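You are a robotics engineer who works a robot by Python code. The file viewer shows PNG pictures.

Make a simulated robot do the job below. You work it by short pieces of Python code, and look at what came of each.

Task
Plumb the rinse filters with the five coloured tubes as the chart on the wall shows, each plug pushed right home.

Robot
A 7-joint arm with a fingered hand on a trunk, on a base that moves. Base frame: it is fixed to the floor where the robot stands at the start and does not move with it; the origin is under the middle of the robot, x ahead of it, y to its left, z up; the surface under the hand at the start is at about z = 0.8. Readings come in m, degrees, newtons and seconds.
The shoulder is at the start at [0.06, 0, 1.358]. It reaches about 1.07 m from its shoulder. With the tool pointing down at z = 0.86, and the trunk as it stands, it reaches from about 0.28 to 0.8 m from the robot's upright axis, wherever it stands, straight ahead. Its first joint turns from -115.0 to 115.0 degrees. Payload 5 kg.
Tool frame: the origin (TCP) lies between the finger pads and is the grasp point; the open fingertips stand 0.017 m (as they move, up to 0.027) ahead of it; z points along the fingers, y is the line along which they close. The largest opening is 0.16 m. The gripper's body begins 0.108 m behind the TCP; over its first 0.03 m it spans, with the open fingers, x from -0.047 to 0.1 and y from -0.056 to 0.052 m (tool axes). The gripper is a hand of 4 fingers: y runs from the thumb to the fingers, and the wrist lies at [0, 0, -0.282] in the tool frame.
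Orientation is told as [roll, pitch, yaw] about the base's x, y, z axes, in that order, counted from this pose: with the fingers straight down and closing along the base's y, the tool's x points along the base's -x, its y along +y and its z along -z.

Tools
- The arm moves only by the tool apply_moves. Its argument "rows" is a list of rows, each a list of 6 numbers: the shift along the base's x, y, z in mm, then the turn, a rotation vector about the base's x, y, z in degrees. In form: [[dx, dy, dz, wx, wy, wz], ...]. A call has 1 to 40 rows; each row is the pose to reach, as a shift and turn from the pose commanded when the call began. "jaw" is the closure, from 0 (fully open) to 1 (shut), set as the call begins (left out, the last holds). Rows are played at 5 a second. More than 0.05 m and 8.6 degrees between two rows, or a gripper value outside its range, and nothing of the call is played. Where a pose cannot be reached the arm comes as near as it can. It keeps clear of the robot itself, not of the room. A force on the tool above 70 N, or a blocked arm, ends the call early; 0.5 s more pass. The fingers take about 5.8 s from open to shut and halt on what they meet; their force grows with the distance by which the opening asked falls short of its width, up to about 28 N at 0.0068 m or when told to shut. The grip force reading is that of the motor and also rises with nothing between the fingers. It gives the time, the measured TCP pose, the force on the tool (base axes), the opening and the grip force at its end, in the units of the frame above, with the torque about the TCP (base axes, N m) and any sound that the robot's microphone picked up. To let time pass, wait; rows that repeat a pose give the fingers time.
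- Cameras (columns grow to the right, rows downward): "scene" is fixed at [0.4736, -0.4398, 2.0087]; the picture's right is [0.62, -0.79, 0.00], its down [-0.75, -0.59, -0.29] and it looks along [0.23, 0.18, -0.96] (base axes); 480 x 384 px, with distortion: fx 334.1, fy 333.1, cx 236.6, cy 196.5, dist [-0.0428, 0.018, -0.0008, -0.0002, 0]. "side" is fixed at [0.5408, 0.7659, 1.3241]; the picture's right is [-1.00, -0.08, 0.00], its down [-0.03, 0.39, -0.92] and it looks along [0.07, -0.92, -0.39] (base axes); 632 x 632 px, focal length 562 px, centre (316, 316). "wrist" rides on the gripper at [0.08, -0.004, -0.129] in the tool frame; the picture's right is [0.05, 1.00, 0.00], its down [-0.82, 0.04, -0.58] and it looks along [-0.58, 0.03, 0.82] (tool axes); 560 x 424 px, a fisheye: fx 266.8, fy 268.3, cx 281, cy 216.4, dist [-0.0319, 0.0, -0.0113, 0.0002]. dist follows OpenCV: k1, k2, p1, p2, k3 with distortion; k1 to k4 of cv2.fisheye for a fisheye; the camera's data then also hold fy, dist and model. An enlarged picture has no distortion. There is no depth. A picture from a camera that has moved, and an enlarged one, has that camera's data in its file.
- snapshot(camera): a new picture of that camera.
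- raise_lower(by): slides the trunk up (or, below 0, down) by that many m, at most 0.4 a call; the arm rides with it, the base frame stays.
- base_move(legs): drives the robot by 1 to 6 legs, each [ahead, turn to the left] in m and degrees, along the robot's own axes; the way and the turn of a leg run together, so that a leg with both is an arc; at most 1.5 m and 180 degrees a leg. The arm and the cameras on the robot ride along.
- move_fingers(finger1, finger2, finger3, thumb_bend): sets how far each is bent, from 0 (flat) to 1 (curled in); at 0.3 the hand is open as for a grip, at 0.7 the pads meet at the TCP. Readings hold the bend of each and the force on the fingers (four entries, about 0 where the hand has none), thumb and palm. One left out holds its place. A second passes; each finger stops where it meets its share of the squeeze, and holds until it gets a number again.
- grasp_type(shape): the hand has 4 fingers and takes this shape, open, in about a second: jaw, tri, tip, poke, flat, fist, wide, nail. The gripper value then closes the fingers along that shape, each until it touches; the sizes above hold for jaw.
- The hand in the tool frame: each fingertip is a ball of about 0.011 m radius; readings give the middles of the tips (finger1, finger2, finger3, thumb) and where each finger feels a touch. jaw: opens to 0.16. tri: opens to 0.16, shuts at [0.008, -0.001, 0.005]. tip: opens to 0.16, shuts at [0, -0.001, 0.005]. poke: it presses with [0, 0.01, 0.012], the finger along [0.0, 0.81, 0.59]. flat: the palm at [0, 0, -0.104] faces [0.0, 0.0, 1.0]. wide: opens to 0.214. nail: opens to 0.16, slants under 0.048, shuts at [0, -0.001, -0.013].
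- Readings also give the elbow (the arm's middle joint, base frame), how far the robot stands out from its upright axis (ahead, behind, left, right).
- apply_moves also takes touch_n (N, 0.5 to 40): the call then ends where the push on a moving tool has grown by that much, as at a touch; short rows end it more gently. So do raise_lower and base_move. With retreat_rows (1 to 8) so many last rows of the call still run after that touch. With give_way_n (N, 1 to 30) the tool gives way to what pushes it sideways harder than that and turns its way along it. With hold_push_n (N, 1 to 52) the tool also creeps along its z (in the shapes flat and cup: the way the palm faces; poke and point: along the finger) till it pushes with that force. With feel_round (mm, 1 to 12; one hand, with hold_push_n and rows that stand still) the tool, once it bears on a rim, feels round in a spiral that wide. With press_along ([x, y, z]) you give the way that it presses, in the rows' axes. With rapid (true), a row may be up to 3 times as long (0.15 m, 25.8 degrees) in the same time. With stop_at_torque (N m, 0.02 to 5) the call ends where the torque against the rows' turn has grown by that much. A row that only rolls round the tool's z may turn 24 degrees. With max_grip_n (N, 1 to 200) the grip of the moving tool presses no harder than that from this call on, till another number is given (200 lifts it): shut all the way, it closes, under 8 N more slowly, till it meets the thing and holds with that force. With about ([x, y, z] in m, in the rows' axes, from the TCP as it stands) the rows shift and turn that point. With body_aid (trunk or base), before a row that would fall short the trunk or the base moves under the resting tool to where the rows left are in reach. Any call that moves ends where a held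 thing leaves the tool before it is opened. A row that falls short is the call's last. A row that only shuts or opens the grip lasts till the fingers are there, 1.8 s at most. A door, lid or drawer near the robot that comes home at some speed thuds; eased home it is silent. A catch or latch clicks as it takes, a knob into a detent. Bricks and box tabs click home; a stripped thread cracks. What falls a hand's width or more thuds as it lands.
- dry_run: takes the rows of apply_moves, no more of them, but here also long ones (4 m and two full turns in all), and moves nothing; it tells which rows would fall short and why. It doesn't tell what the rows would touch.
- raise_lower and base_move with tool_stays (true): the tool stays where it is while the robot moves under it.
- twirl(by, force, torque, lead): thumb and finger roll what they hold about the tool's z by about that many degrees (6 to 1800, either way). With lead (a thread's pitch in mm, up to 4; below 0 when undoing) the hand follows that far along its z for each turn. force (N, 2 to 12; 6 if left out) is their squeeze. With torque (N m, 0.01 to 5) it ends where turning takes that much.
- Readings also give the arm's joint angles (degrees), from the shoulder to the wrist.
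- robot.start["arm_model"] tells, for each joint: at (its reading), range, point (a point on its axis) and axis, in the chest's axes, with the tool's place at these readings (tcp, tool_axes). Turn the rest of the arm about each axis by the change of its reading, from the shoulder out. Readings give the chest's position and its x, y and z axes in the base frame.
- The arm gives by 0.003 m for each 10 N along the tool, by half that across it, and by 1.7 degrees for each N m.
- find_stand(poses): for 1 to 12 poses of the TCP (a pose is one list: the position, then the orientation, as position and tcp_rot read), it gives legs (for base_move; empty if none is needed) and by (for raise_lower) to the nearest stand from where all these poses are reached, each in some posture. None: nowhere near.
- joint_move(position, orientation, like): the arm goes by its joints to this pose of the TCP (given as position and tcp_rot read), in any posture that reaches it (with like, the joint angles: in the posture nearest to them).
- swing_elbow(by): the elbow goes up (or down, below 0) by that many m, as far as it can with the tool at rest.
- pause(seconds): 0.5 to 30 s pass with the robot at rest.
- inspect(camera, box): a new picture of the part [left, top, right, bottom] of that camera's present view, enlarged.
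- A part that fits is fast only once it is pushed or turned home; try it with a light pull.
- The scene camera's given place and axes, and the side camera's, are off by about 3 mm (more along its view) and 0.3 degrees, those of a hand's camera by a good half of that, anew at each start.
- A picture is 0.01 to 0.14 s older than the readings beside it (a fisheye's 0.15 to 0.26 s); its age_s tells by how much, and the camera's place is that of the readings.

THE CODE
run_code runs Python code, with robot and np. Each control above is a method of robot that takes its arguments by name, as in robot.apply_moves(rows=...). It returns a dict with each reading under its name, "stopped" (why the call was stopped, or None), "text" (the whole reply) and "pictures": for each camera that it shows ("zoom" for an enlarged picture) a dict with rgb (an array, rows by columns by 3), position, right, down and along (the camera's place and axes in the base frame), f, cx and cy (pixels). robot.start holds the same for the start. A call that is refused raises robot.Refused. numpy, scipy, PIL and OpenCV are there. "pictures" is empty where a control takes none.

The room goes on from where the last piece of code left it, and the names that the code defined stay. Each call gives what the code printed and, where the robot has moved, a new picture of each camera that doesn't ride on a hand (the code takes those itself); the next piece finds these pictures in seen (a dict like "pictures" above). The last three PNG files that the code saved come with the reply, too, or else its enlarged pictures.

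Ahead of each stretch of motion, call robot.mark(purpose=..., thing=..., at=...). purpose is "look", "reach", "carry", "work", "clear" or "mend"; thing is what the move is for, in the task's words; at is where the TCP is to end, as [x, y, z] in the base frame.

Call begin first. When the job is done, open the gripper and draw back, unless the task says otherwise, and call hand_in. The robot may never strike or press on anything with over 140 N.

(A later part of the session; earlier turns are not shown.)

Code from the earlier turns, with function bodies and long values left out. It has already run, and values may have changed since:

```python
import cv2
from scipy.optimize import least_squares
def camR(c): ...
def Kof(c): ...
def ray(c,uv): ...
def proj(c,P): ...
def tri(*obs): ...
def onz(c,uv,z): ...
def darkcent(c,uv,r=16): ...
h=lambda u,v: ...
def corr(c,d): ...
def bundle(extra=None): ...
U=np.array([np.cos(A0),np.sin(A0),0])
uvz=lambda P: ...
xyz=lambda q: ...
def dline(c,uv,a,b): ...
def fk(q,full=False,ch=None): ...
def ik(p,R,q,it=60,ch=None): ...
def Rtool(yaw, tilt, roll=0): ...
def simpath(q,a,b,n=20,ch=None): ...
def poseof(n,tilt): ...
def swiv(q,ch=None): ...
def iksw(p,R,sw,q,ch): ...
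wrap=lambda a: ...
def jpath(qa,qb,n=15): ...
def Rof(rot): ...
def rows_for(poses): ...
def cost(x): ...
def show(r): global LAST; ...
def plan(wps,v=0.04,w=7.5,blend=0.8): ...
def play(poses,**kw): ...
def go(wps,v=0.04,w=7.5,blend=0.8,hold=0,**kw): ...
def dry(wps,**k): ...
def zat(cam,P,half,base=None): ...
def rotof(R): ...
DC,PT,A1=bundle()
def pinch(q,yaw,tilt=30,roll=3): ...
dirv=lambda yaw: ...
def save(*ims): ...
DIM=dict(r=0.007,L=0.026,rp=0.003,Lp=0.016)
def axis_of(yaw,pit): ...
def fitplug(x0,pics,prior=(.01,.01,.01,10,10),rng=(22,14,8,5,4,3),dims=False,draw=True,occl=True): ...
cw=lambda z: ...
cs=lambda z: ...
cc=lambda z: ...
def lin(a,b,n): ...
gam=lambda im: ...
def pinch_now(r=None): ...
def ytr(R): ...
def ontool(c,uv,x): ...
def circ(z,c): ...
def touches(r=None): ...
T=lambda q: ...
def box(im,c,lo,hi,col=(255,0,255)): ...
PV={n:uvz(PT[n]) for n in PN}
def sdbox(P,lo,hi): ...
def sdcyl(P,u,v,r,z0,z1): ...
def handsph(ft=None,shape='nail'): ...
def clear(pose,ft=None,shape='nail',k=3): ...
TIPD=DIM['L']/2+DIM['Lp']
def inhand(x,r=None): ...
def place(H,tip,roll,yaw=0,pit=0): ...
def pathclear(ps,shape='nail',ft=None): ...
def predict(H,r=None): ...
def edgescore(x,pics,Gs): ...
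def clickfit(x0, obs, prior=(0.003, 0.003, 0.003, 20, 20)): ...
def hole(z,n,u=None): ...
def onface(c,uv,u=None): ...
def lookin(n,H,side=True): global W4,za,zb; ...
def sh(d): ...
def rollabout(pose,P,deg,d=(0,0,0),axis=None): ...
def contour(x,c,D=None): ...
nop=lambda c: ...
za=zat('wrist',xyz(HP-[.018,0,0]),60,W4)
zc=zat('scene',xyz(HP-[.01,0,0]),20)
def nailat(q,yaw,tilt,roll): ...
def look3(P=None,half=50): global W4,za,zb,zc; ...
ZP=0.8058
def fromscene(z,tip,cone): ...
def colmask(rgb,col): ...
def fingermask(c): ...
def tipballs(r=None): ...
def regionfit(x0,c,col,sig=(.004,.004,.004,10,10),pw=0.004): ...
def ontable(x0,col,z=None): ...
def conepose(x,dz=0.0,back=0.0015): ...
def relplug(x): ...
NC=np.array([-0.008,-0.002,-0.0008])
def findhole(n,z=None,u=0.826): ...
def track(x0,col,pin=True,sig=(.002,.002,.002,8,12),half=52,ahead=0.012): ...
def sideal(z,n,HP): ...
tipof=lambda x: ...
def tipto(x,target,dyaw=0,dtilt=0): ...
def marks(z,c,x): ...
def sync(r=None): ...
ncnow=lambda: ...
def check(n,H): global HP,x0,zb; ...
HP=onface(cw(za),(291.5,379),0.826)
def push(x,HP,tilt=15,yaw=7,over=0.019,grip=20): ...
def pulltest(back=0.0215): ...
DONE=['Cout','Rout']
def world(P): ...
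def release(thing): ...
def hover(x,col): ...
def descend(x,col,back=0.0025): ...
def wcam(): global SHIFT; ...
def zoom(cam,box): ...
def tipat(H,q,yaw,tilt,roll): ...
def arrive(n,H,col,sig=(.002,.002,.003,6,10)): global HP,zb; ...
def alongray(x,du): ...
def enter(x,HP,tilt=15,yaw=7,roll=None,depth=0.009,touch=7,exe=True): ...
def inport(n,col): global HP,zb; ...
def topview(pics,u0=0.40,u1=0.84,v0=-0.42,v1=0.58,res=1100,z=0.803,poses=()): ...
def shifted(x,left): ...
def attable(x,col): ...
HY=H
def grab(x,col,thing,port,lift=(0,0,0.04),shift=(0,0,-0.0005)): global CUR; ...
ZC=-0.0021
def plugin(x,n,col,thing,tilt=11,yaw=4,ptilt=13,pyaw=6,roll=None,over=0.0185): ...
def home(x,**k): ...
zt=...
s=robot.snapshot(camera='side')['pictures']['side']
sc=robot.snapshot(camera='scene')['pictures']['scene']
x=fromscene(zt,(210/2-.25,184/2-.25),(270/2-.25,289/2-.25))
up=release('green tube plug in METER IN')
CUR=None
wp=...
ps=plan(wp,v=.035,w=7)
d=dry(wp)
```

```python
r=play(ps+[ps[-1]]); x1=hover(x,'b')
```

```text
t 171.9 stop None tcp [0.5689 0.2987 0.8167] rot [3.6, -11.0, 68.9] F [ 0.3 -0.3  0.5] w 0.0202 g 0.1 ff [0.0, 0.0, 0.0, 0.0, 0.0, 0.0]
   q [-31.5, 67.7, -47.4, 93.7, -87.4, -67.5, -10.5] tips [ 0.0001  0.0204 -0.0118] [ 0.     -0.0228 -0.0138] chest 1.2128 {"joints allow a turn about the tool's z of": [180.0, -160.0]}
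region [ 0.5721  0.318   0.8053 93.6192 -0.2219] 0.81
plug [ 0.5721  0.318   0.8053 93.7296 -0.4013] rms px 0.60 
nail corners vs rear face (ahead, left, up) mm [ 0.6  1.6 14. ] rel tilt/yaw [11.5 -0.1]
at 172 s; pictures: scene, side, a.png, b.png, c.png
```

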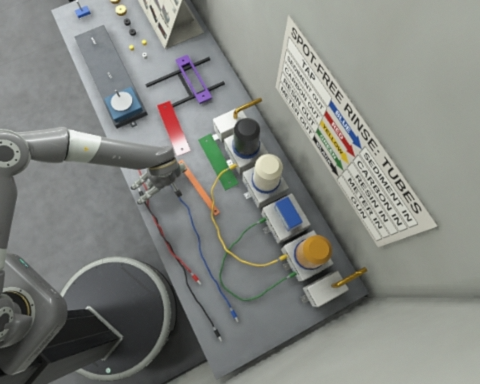

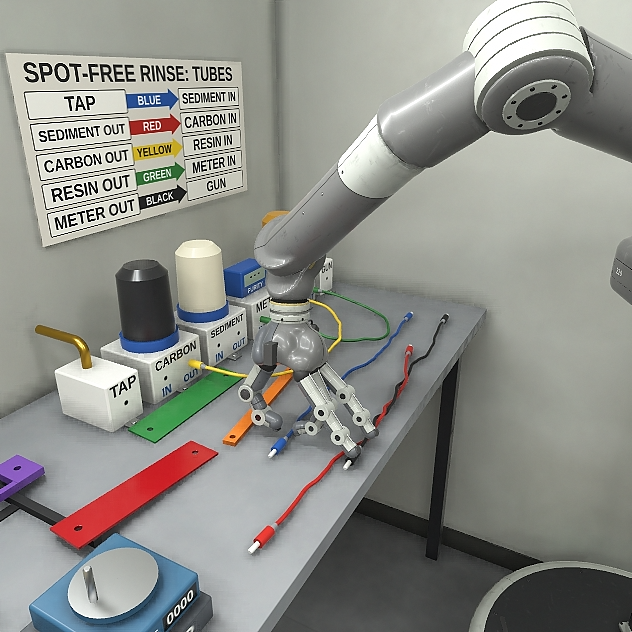

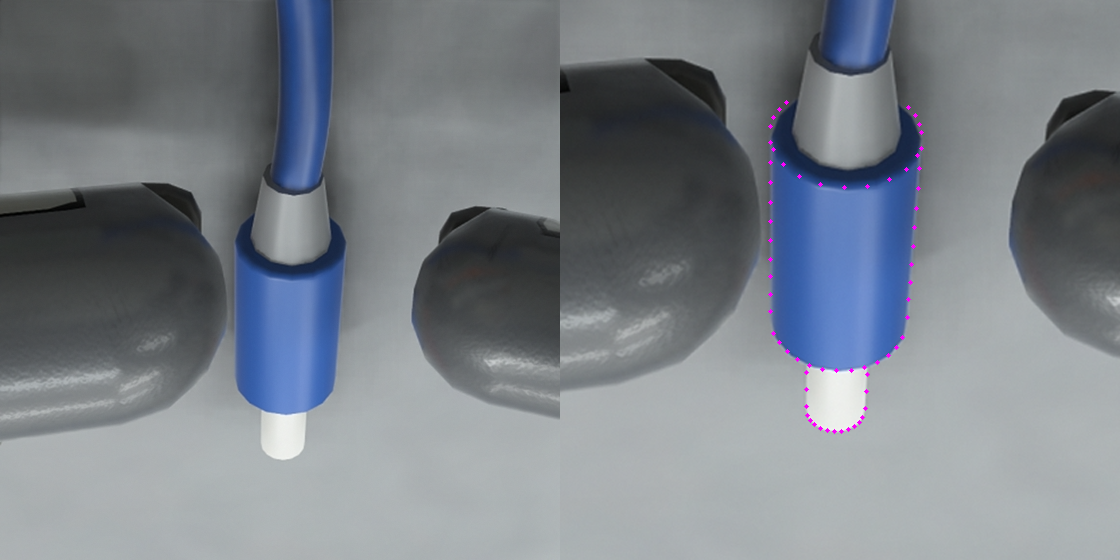

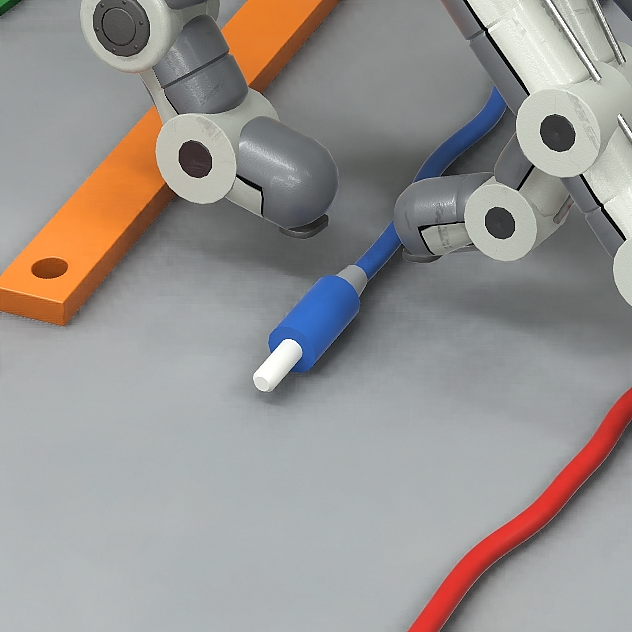

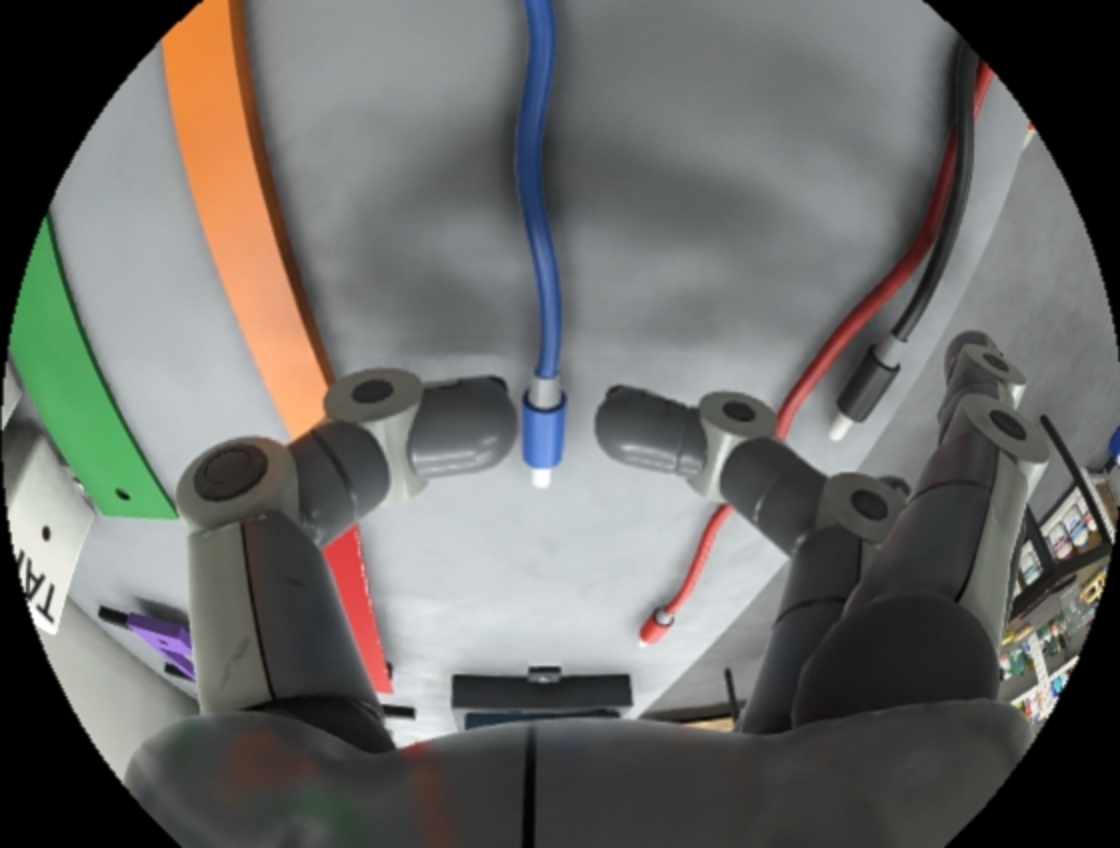

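```python
x1=descend(x1,'b',back=0.002)
```

```text
t 173.9 stop stopped in row 7: the force on the tool changed by as much as was asked; the commanded pose now lies on the row's line, as far along as the tool got tcp [0.5736 0.2946 0.8013] rot [3.5, -11.1, 68.9] F [ 1.  -0.3  1.2] w 0.0197 g 0.1 ff [0.1, 0.0, 0.0, 0.0, 1.3, 0.0]
   q [-30.4, 69.5, -46.4, 92.5, -86.7, -66.6, -11.5] tips [ 0.0001  0.0204 -0.0118] [-0.001  -0.0223 -0.0141] chest 1.2128 {'touch': [None, None, None, [0.0079, -0.0225, -0.0018]], "joints allow a turn about the tool's z of": [180.0, -160.0], 'stopped in row 7': "the force on the tool changed by as much as was asked; the commanded pose now lies on the row's line, as far along as the tool got"}
[None, None, None, array([0.5959, 0.2885, 0.7998])]
region [ 0.5724  0.3197  0.8056 93.6704  0.1007] 0.85
plug [ 0.5725  0.3199  0.8055 93.862  -0.0124] rms px 0.47 
nail corners vs rear face (ahead, left, up) mm [-4.2 -0.9 -2.4] rel tilt/yaw [11.2 -0. ]
at 174 s; pictures: scene, side, a.png, b.png, c.png
```

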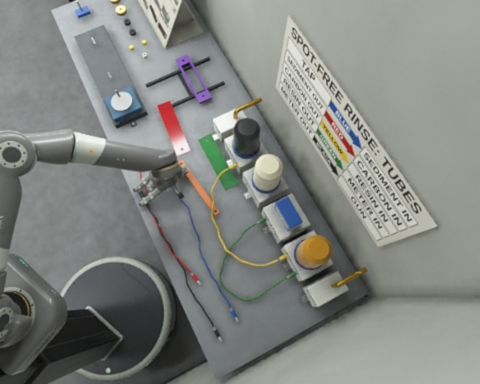

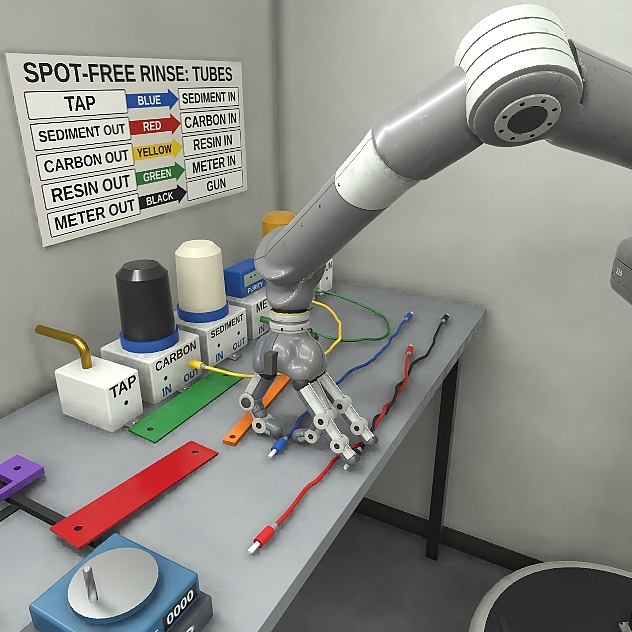

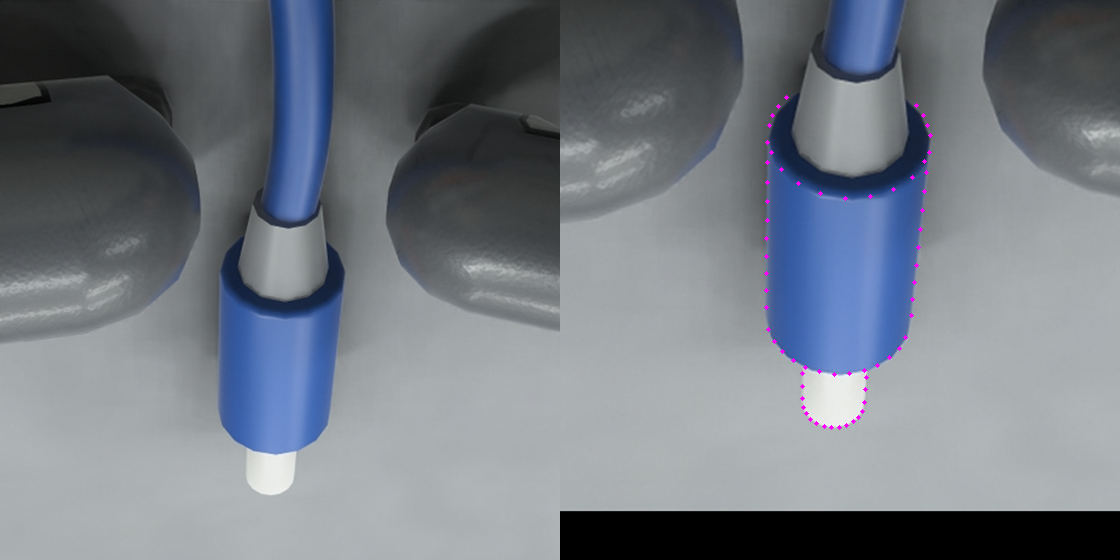

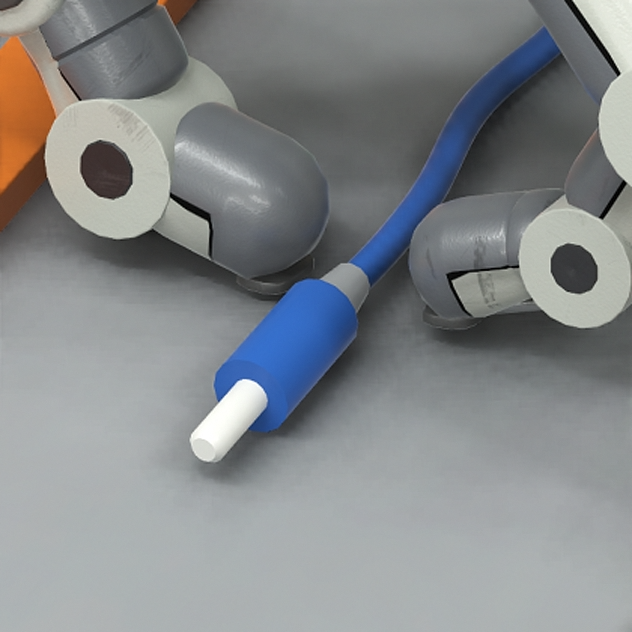

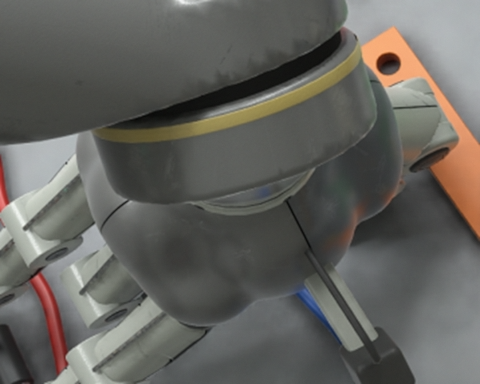

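```python
def grab(x,col,thing,port,lift=(0,0,0.04),shift=(0,0,-0.0005)):
    global CUR
    sync(); n=1 if np.linalg.norm(shift)<=0.00051 else 6
    r=play([sh(shift)]*n,jaw=1.0,max_grip_n=12); print(touches())
    sep=r['fingertips'][1][1]-r['fingertips'][3][1]; print('sep',sep); ff=r['finger forces']
    if not(0.021<sep<0.0268 and min(ff[1],ff[4])>0.6): look3(x[:3]-0.010*dirv(x[3]),52); print('GRIP?'); return None
    robot.mark(purpose='carry',thing=thing,at=(PT[port]-0.06*U).tolist()); CUR=port
    l=np.array(lift); r=play([sh(l*[k*k,k*k,k]) for k in(.2,.55,.87,1)]); print(touches()); wcam()
    return track(predict(HY),col,sig=(.002,.003,.003,4,8))
xg=grab(x1,'b','blue tube plug to TAP','tap',lift=(0,0,0.04),shift=0.0016*dirv(x1[3])+[0,0,0.0003])
```

```text
t 176.3 stop None tcp [0.572  0.2957 0.801 ] rot [4.0, -11.0, 68.8] F [-0.3 -1.3  2.4] w 0.0 g 4.9 ff [0.1, 1.3, 0.0, 0.0, 1.7, 0.1]
   q [-30.5, 69.5, -46.4, 92.3, -87.0, -67.0, -10.9] tips [ 0.      0.0076 -0.0109] [ 0.0003 -0.0141 -0.0138] chest 1.2128 {'mean force': [-0.39, -0.52, 2.23], 'touch': [None, [-0.0038, 0.0013, -0.007], None, [-0.0041, -0.0053, -0.0075]], "joints allow a turn about the tool's z of": [180.0, -160.0]}
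[None, array([0.5711, 0.298 , 0.8087]), None, array([0.5777, 0.2986, 0.8088])]
sep 0.0217
t 177.7 stop None tcp [0.5722 0.2956 0.8408] rot [3.5, -11.1, 68.8] F [-0.4  0.4  0.5] w 0.0 g 5.0 ff [0.0, 1.2, 0.0, 0.0, 1.5, 0.0]
   q [-31.9, 65.2, -48.3, 94.5, -89.2, -68.6, -9.1] tips [ 0.      0.009  -0.0106] [ 0.0001 -0.0137 -0.0124] chest 1.2128 {'touch': [None, [-0.0041, 0.0012, -0.0058], None, [-0.0051, -0.0052, -0.0068]], "joints allow a turn about the tool's z of": [180.0, -160.0]}
[None, array([0.5712, 0.2985, 0.8473]), None, array([0.5776, 0.2997, 0.8481])]
region [ 0.5708  0.3251  0.8399 98.1737 -1.384 ] 0.62
plug [ 0.571   0.3234  0.8414 98.0693 -2.2611] rms px 0.43 
nail corners vs rear face (ahead, left, up) mm [-6.   0.4  1. ] rel tilt/yaw [13.6  4.2]
pin tip [0.567  0.3519 0.8402]
at 178 s; pictures: scene, side, a.png, b.png, c.png
```

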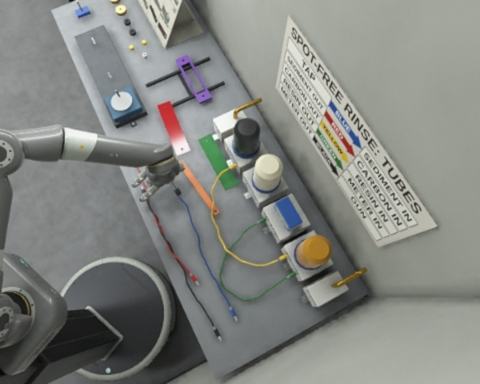

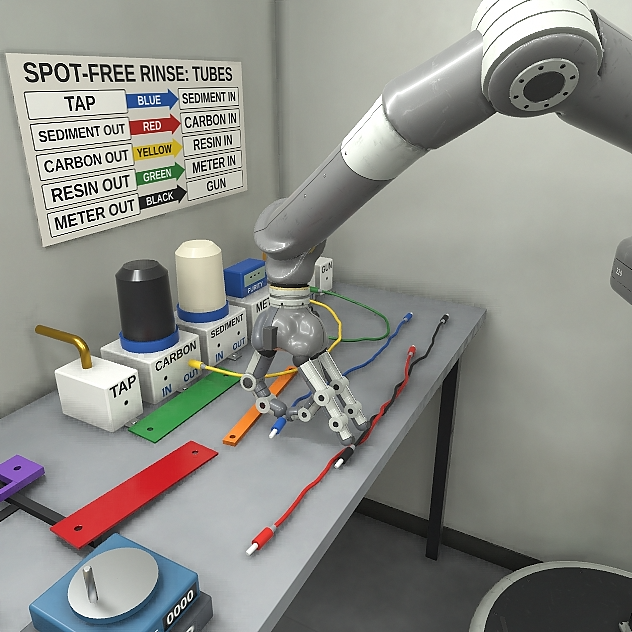

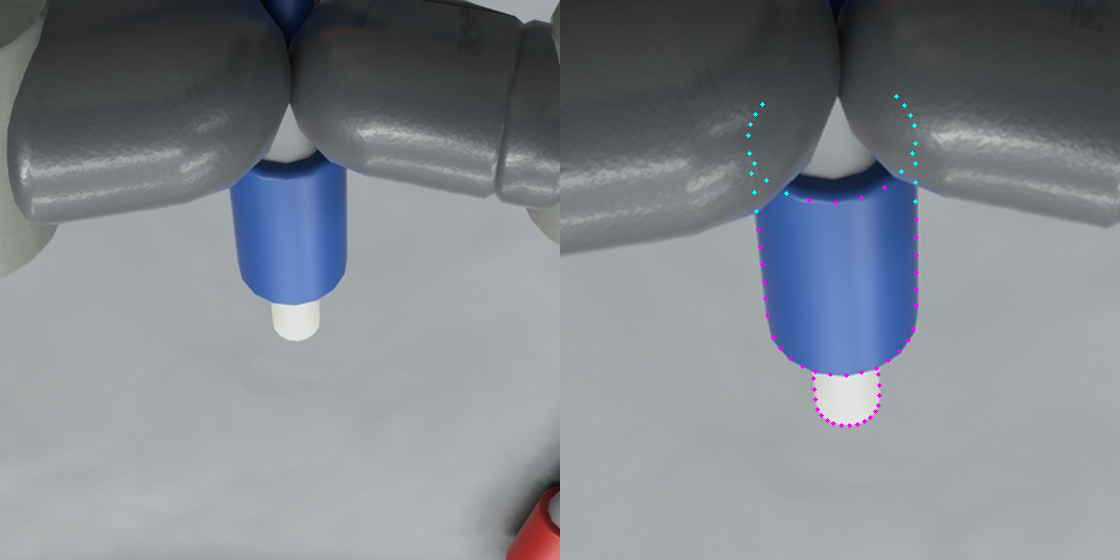

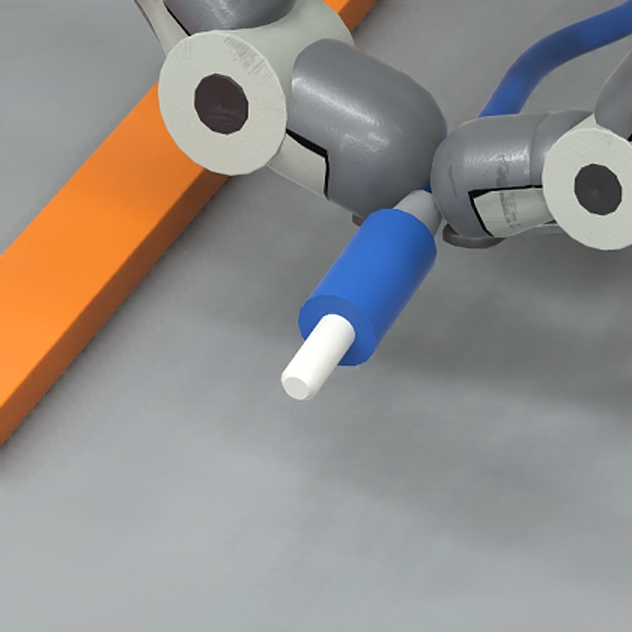

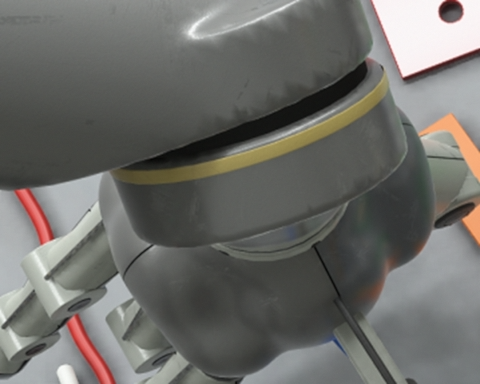

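```python
H=inhand(xg); print(H)
wp=[tipat(H,[0.60,0.375,0.915],78,9,3),tipat(H,[0.765,0.385,0.895],8,6,3),tipat(H,PV['tap']+[-0.028,0,0.003],0,5,3),tipat(H,PV['tap']+[-0.009,0,-0.001],0,5,3)]
ps=plan(wp,v=.022,w=6); print(pathclear(ps)); d=dry(wp); print(d)
if 'every row' in d and pathclear(ps)[0]>2:
    r=play(ps+[ps[-1]]); x1=arrive('tap',H,'b')
```

```text
(array([-0.054 ,  0.001 ,  0.0113]), array([-0.9694,  0.0728,  0.2345]))
(37.9, 'f3-block')
every row is in reach

t 182.7 stop None tcp [0.7614 0.3732 0.842 ] rot [2.9, -5.0, -24.4] F [ 0.1 -0.3  0.4] w 0.0 g 5.0 ff [0.0, 1.4, 0.1, 0.0, 0.9, 0.1]
   q [-16.5, 85.8, -53.2, 36.5, -98.5, -79.6, 122.8] tips [ 0.      0.009  -0.0106] [ 0.0001 -0.0137 -0.0124] chest 1.2128 {'touch': [None, [-0.0038, 0.0013, -0.0062], None, [-0.0057, -0.0048, -0.0065]], "joints allow a turn about the tool's z of": [50.0, -290.0]}
hole [0.826  0.3782 0.8372] score 0.85 px [319.4545 366.0584]
region [ 0.7921  0.3746  0.8356  6.8685 -6.6971] 0.53
plug [ 0.7911  0.3743  0.8369  7.9373 -8.5141] rms px 0.41 
depth factor 0.964
plug [ 0.7868  0.3739  0.8407  7.8816 -8.995 ] rms px 0.23 
nail corners vs rear face (ahead, left, up) mm [-4.4 -0.1 -0.1] rel tilt/yaw [14.4  7.1]
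tip-hole [-0.011  -0.0003 -0.001 ] (array([ 0.7, -0.6,  0.7]), array([-0.6, -0.3,  0.1]), array([-0.1,  0.5, -0.4]))
at 183 s; pictures: scene, side, a.png, b.png, c.png
```

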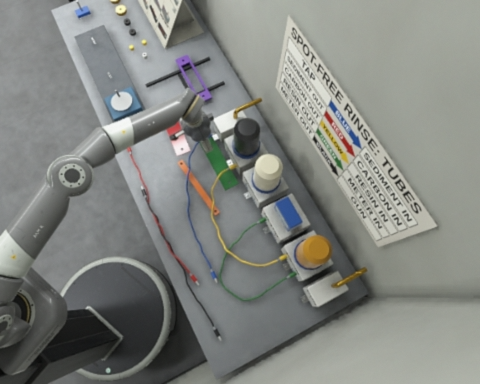

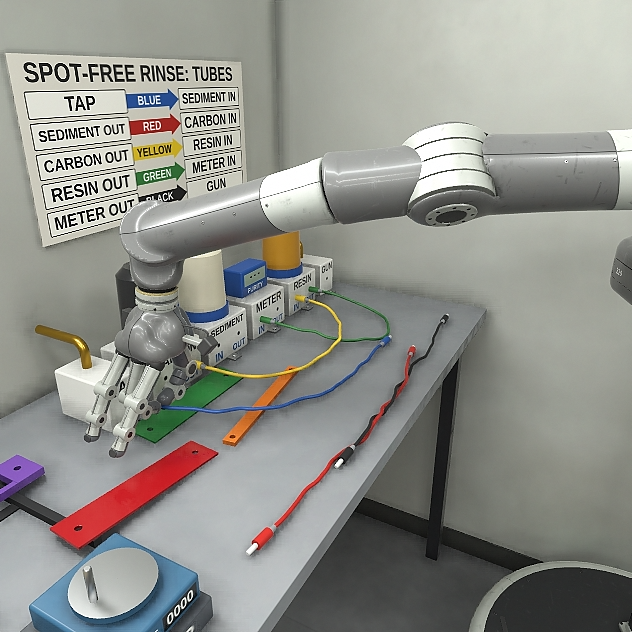

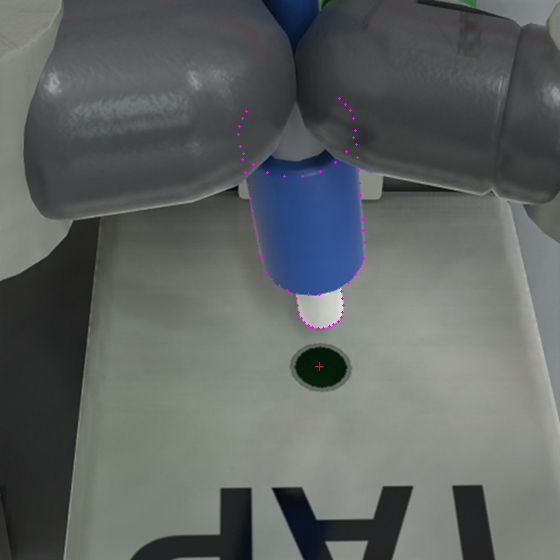

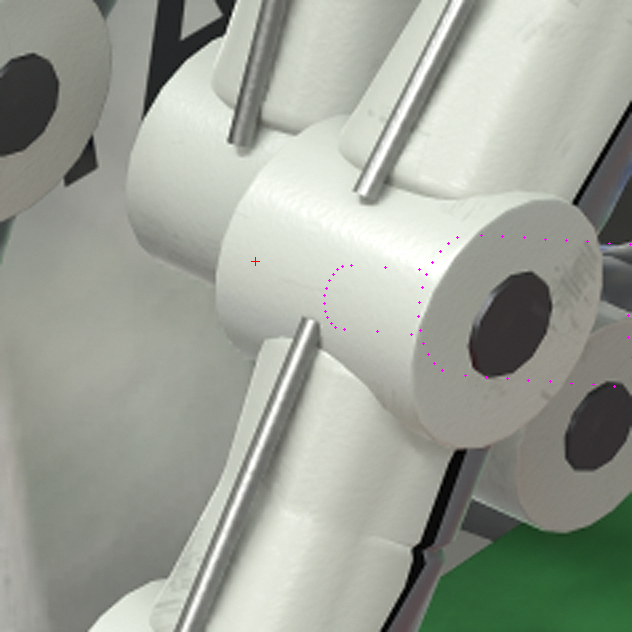

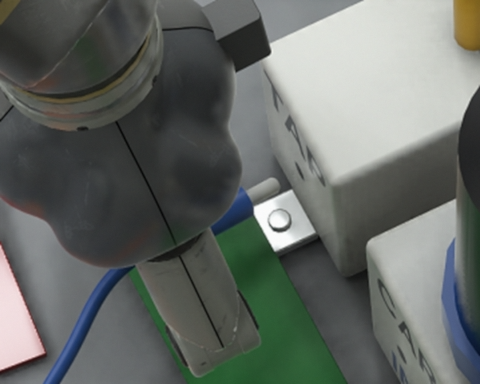

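```python
c=cc(zc); print(proj(c,xyz(HP)), proj(c,xyz(PV['tap'])), proj(c,xyz(tipof(x1))))
save(cv2.resize(marks(zc,c,x1),None,fx=2,fy=2))
print(dry([nailat([0.785,HP[1],HP[2]],0,12,3),nailat([0.80+0.0185,HP[1],HP[2]],2,16,3)]))
```

```text
[294.5613 167.1404] [299.8667 169.906 ] [271.0527 180.1417]
every row is in reach
at 183 s; pictures: scene, side, a.png
```

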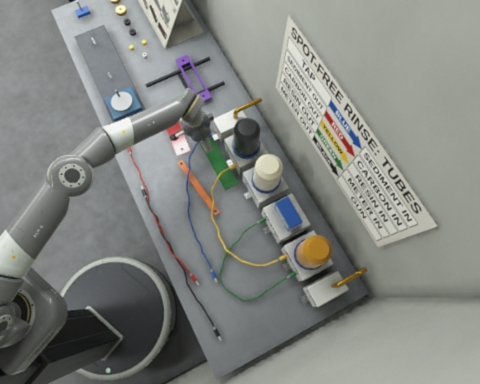

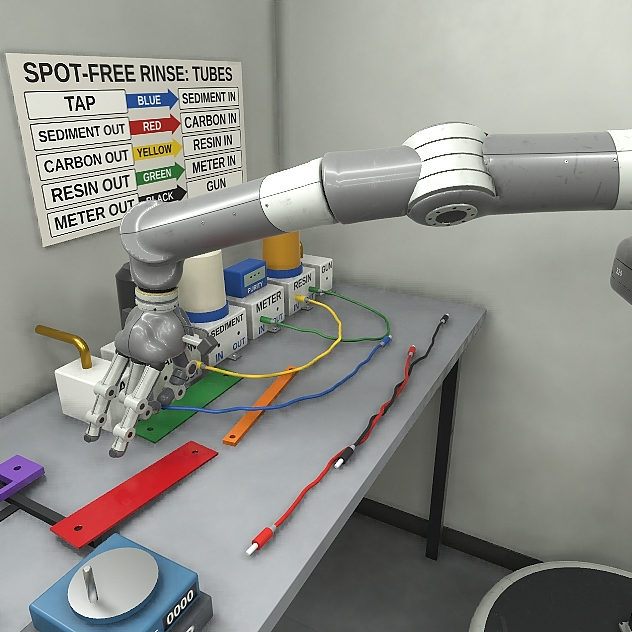

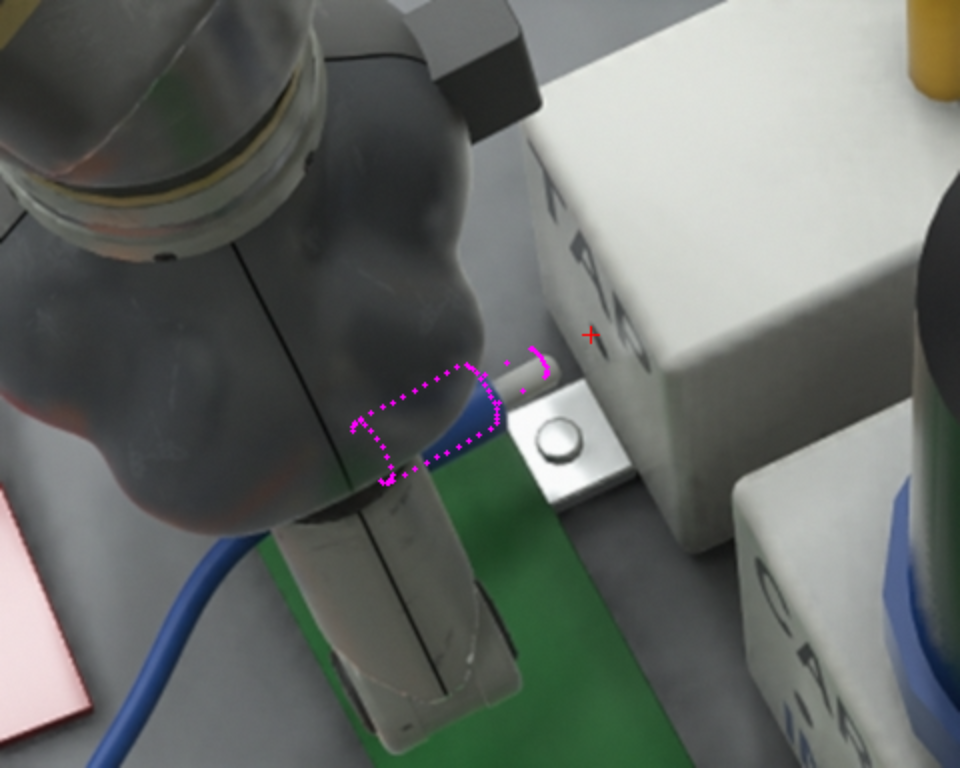

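```python
x2,im=plugin(alongray(x1,0.0005),'tap','b','blue tube plug into TAP',tilt=12,yaw=0,ptilt=15,pyaw=2,roll=None,over=0.0185)
if im is not None: look3(HP-[.016,0,0],52); save(za,im,zc)
print(DONE)
```

```text
(27.1, 'f3-block') [('f2-block', 24.9), ('th-block', 25.0), ('f1-table', 25.0)]
t 184.8 stop None tcp [0.7802 0.3803 0.8362] rot [2.9, -11.7, -25.1] F [-3.3 -1.3 -0.2] w 0.0 g 6.3 ff [0.0, 1.2, 0.0, 0.0, 4.0, 0.1]
   q [-20.2, 86.1, -56.0, 41.3, -99.0, -69.9, 118.6] tips [ 0.      0.009  -0.0106] [ 0.0001 -0.0137 -0.0124] chest 1.2128 {'touch': [None, [-0.0046, 0.0005, -0.0062], None, [-0.0055, -0.0056, -0.0052]], "joints allow a turn about the tool's z of": [50.0, -290.0]}
[None, array([0.7835, 0.3804, 0.8432]), None, array([0.7845, 0.3744, 0.8421])]
hole [0.826  0.3794 0.8387] score 0.40 px [295.9117 357.6842]
from grip and hole [ 0.8018  0.3792  0.839   0.4178 -0.5953]
plug [ 0.8039  0.3787  0.839   1.5686 -0.4598] rms px 0.43 
nail corners vs rear face (ahead, left, up) mm [-3.5  0.9 -0.6] rel tilt/yaw [12.3  1.9]
tip-hole [0.0067 0.0001 0.    ]
rear off [-0.001   0.0004] to go 0.009262330769156168 [('f1-table', 20.4), ('th-block', 23.0), ('f2-block', 25.6)]
t 187.7 stop None tcp [0.7944 0.381  0.8326] rot [2.9, -14.4, -22.9] F [-44.7  -5.9  -1.8] w 0.0 g 19.3 ff [0.0, 20.7, 0.0, 0.1, 43.7, 0.1]
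   q [-18.8, 87.8, -56.8, 38.4, -99.0, -67.5, 116.3] tips [-0.0004  0.009  -0.0124] [ 0.0001 -0.0137 -0.0124] chest 1.2133 {'touch': [None, [-0.0026, 0.0005, -0.0056], None, [-0.0041, -0.0063, -0.0032]], "joints allow a turn about the tool's z of": [50.0, -290.0], 'heard': 'snap'}
[None, array([0.7955, 0.3812, 0.8387]), None, array([0.7978, 0.3746, 0.8364])]
t 189.1 stop None tcp [0.7885 0.3807 0.8356] rot [3.4, -15.1, -23.3] F [ 7.7 -0.3 -0.6] w 0.0 g 19.8 ff [0.1, 3.5, 0.0, 0.1, 3.8, 0.1]
   q [-22.4, 85.3, -56.6, 46.3, -98.0, -64.2, 111.5] tips [-0.0008  0.0082 -0.0112] [ 0.0001 -0.0137 -0.0124] chest 1.2134 {'touch': [None, [-0.0064, 0.0011, -0.0019], None, [-0.0055, -0.0051, -0.0049]], "joints allow a turn about the tool's z of": [60.0, -290.0]}
['Cout', 'Rout', 'Rin', 'Min', 'tap']
at 189 s; pictures: scene, side, a.png, b.png, c.png
```

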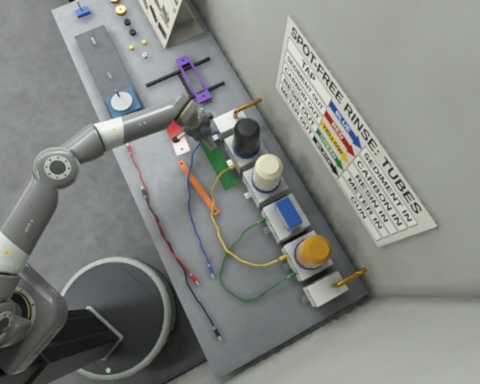

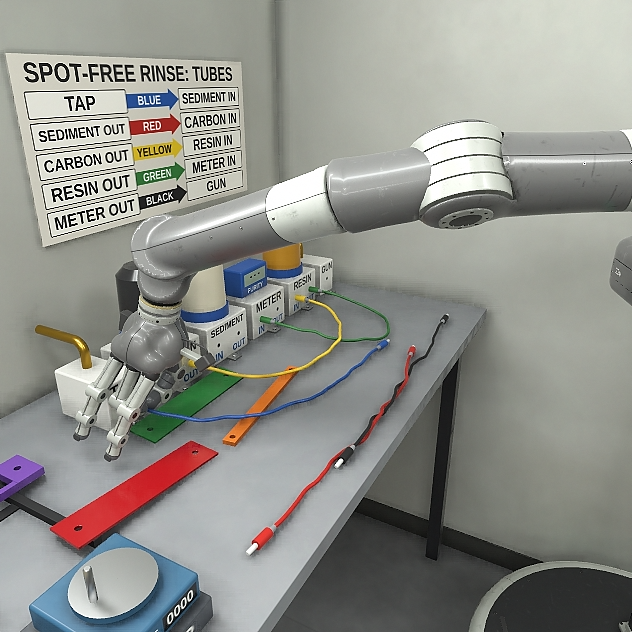

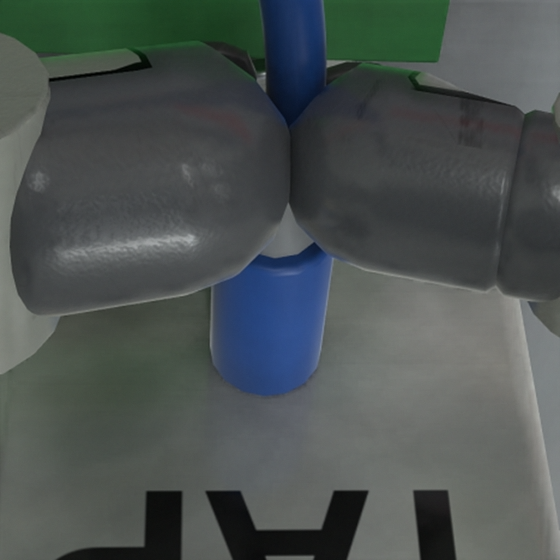

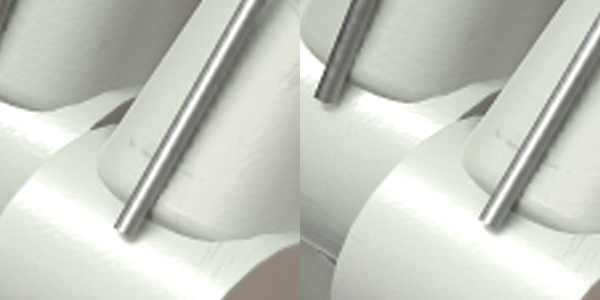

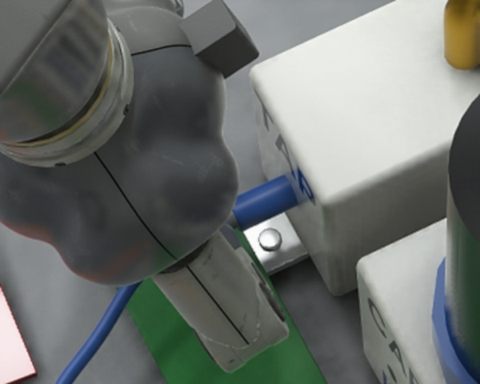

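```python
zt=zoom('scene',[175,225,275,305]); zs=zoom('side',[270,270,450,450]); zs2=zoom('side',[335,300,440,405])
save(cv2.resize(zt['rgb'],None,fx=2,fy=2,interpolation=cv2.INTER_CUBIC),zs,zs2)
```

```text
at 189 s; pictures: a.png, b.png, c.png
```

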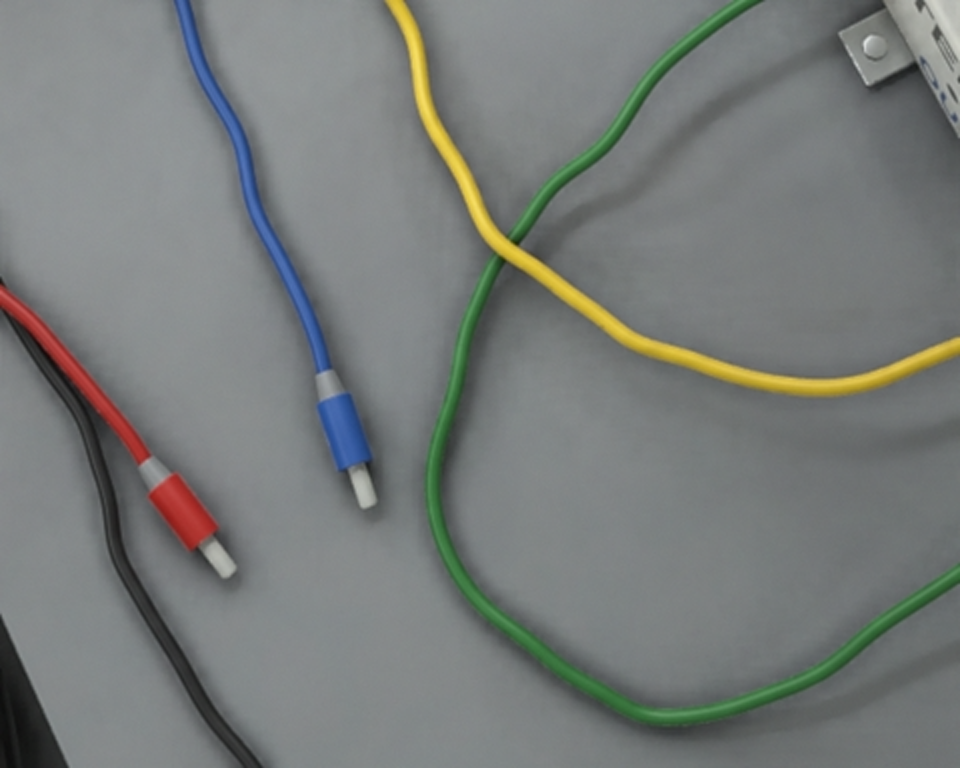

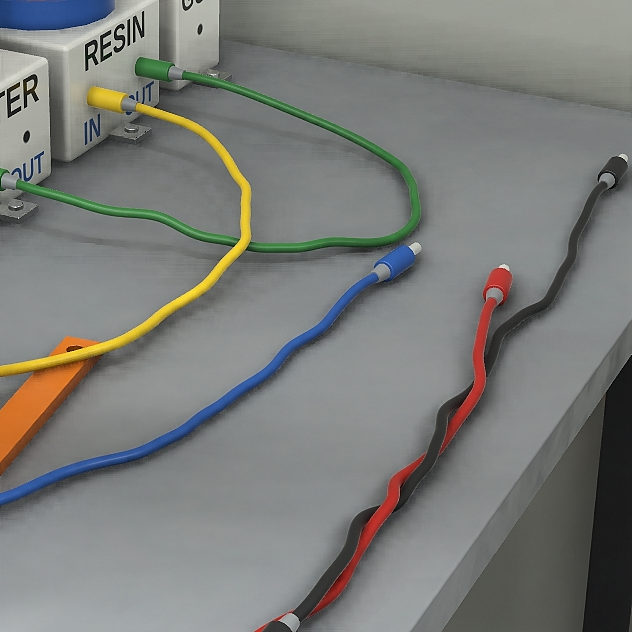

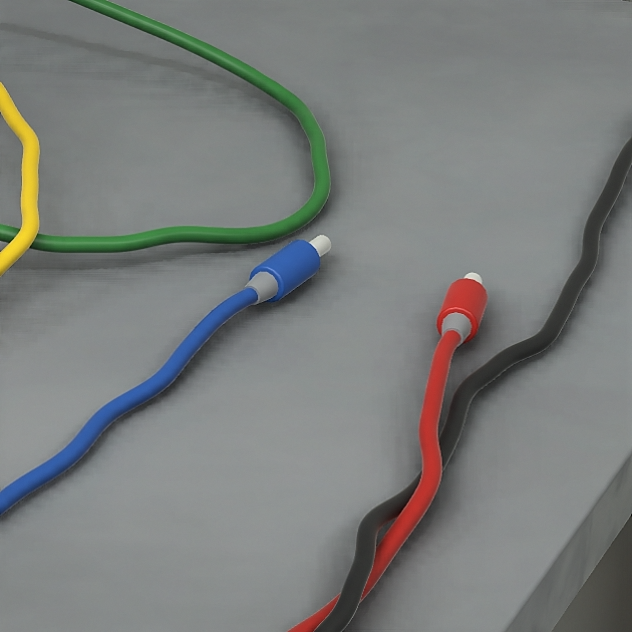

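```python
h=lambda a,b:(a/2-.25,b/2-.25)
x=fromscene(zt,h(369,506),h(325,372)); print(x)
xr=fromscene(zt,h(230,573),h(147,461)); print(xr)
save(topview([cc(zt)],0.43,0.76,-0.22,0.08,2400,poses=[conepose(x,-0.002,0.002)]))
# heights of yellow loop
def tri(c1,p1,c2,p2):
    r=least_squares(lambda q:np.r_[proj(c1,xyz(q))-p1,proj(c2,xyz(q))-p2],[.65,0,.82]); return r.x,r.fun.round(1)
for p in [h(630,342),h(495,240),h(425,110),h(820,386)]:
    print(p,[ (z,proj(cs(zs),onz(cc(zt),p,z)).round(),uvz(onz(cc(zt),p,z)).round(3)[:2]) for z in(.803,.82,.84)])
```

```text
len 0.05177439017264718
[  0.5689  -0.0848   0.8058 -97.8248   0.    ]
len 0.05145437745542779
[  0.5035  -0.0831   0.8058 -78.8739   0.    ]
(314.75, 170.75) [(0.803, array([245., 219.]), array([ 0.678, -0.105])), (0.82, array([248., 194.]), array([ 0.678, -0.106])), (0.84, array([251., 164.]), array([ 0.676, -0.108]))]
(247.25, 119.75) [(0.803, array([244., 263.]), array([ 0.651, -0.047])), (0.82, array([247., 236.]), array([ 0.65, -0.05])), (0.84, array([250., 204.]), array([ 0.65 , -0.052]))]
(212.25, 54.75) [(0.803, array([202., 301.]), array([0.65 , 0.009])), (0.82, array([206., 272.]), array([0.649, 0.006])), (0.84, array([210., 239.]), array([0.648, 0.003]))]
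(409.75, 192.75) [(0.803, array([202., 176.]), array([ 0.734, -0.152])), (0.82, array([205., 153.]), array([ 0.732, -0.153])), (0.84, array([209., 124.]), array([ 0.73 , -0.154]))]
at 189 s; pictures: a.png
```

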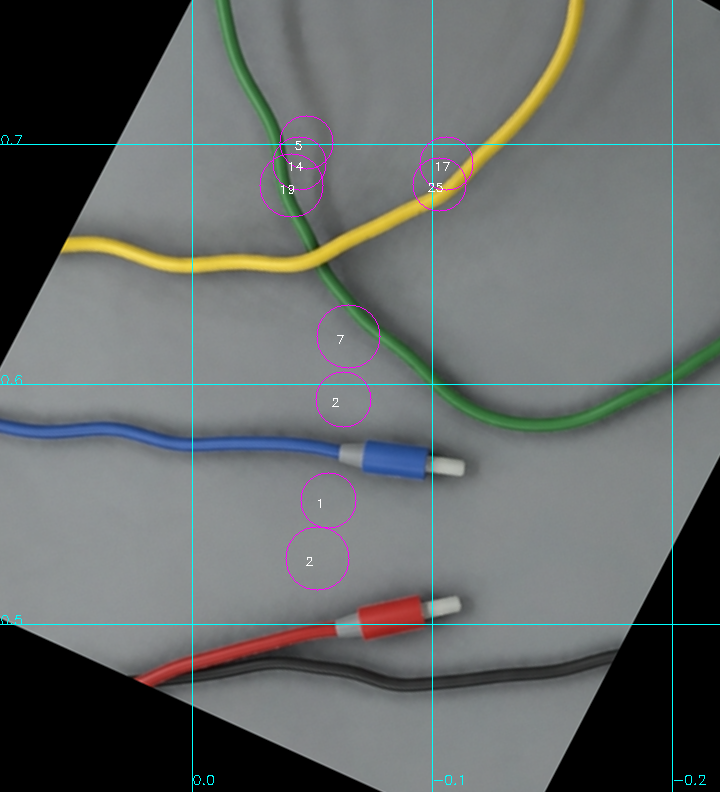

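```python
def fetch(x,col,thing,mid,up):
    global CUR
    CUR=None; robot.mark(purpose='reach',thing=thing,at=conepose(x,-0.002,0.002)[0].tolist())
    wp=[up]+mid+[conepose(x,0.05,0.002),conepose(x,0.014,0.002)]
    ps=plan(wp,v=.035,w=7); pc=pathclear(ps); d=dry(wp); print(pc,d)
    if 'every row' in d and pc[0]>1:
        r=play(ps+[ps[-1]]); return hover(x,col)
up=release('blue tube plug in TAP')
x1=fetch(x,'b','blue tube plug',[nailat([0.735,0.33,0.915],-8,13,3.5),nailat([0.58,-0.04,0.905],x[3]+5,11,3.5)],up)
```

```text
t 191.2 stop None tcp [0.789  0.3804 0.8355] rot [3.4, -15.0, -23.3] F [ 0.  -0.1 -0.7] w 0.0192 g 0.1 ff [0.0, 0.1, 0.0, 0.1, 0.1, 0.0]
   q [-22.1, 85.4, -56.6, 45.9, -98.1, -64.5, 111.8] tips [-0.0005  0.0201 -0.0126] [ 0.0008 -0.0221 -0.0141] chest 1.2128 {'mean force': [0.2, -0.21, -0.8], "joints allow a turn about the tool's z of": [60.0, -290.0]}
(7.4, 'th-plug') every row is in reach

t 195.9 stop None tcp [ 0.5719 -0.063   0.817 ] rot [3.4, -10.7, -122.4] F [-0.3  0.2 -0.4] w 0.019 g 0.2 ff [0.0, 0.0, 0.1, 0.0, 0.0, 0.0]
   q [-18.6, 74.3, -60.5, 107.9, -88.4, -55.3, 147.1] tips [-0.0002  0.0196 -0.0126] [ 0.0008 -0.0221 -0.0141] chest 1.2129 {"joints allow a turn about the tool's z of": [20.0, -320.0]}
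region [  0.5685  -0.0797   0.8054 -97.0727   0.0927] 0.84
plug [  0.5685  -0.0799   0.8054 -97.2256  -0.0762] rms px 0.44 
nail corners vs rear face (ahead, left, up) mm [ 3.2 -0.7 14.1] rel tilt/yaw [10.8  0.2]
at 196 s; pictures: scene, side, a.png, b.png, c.png
```

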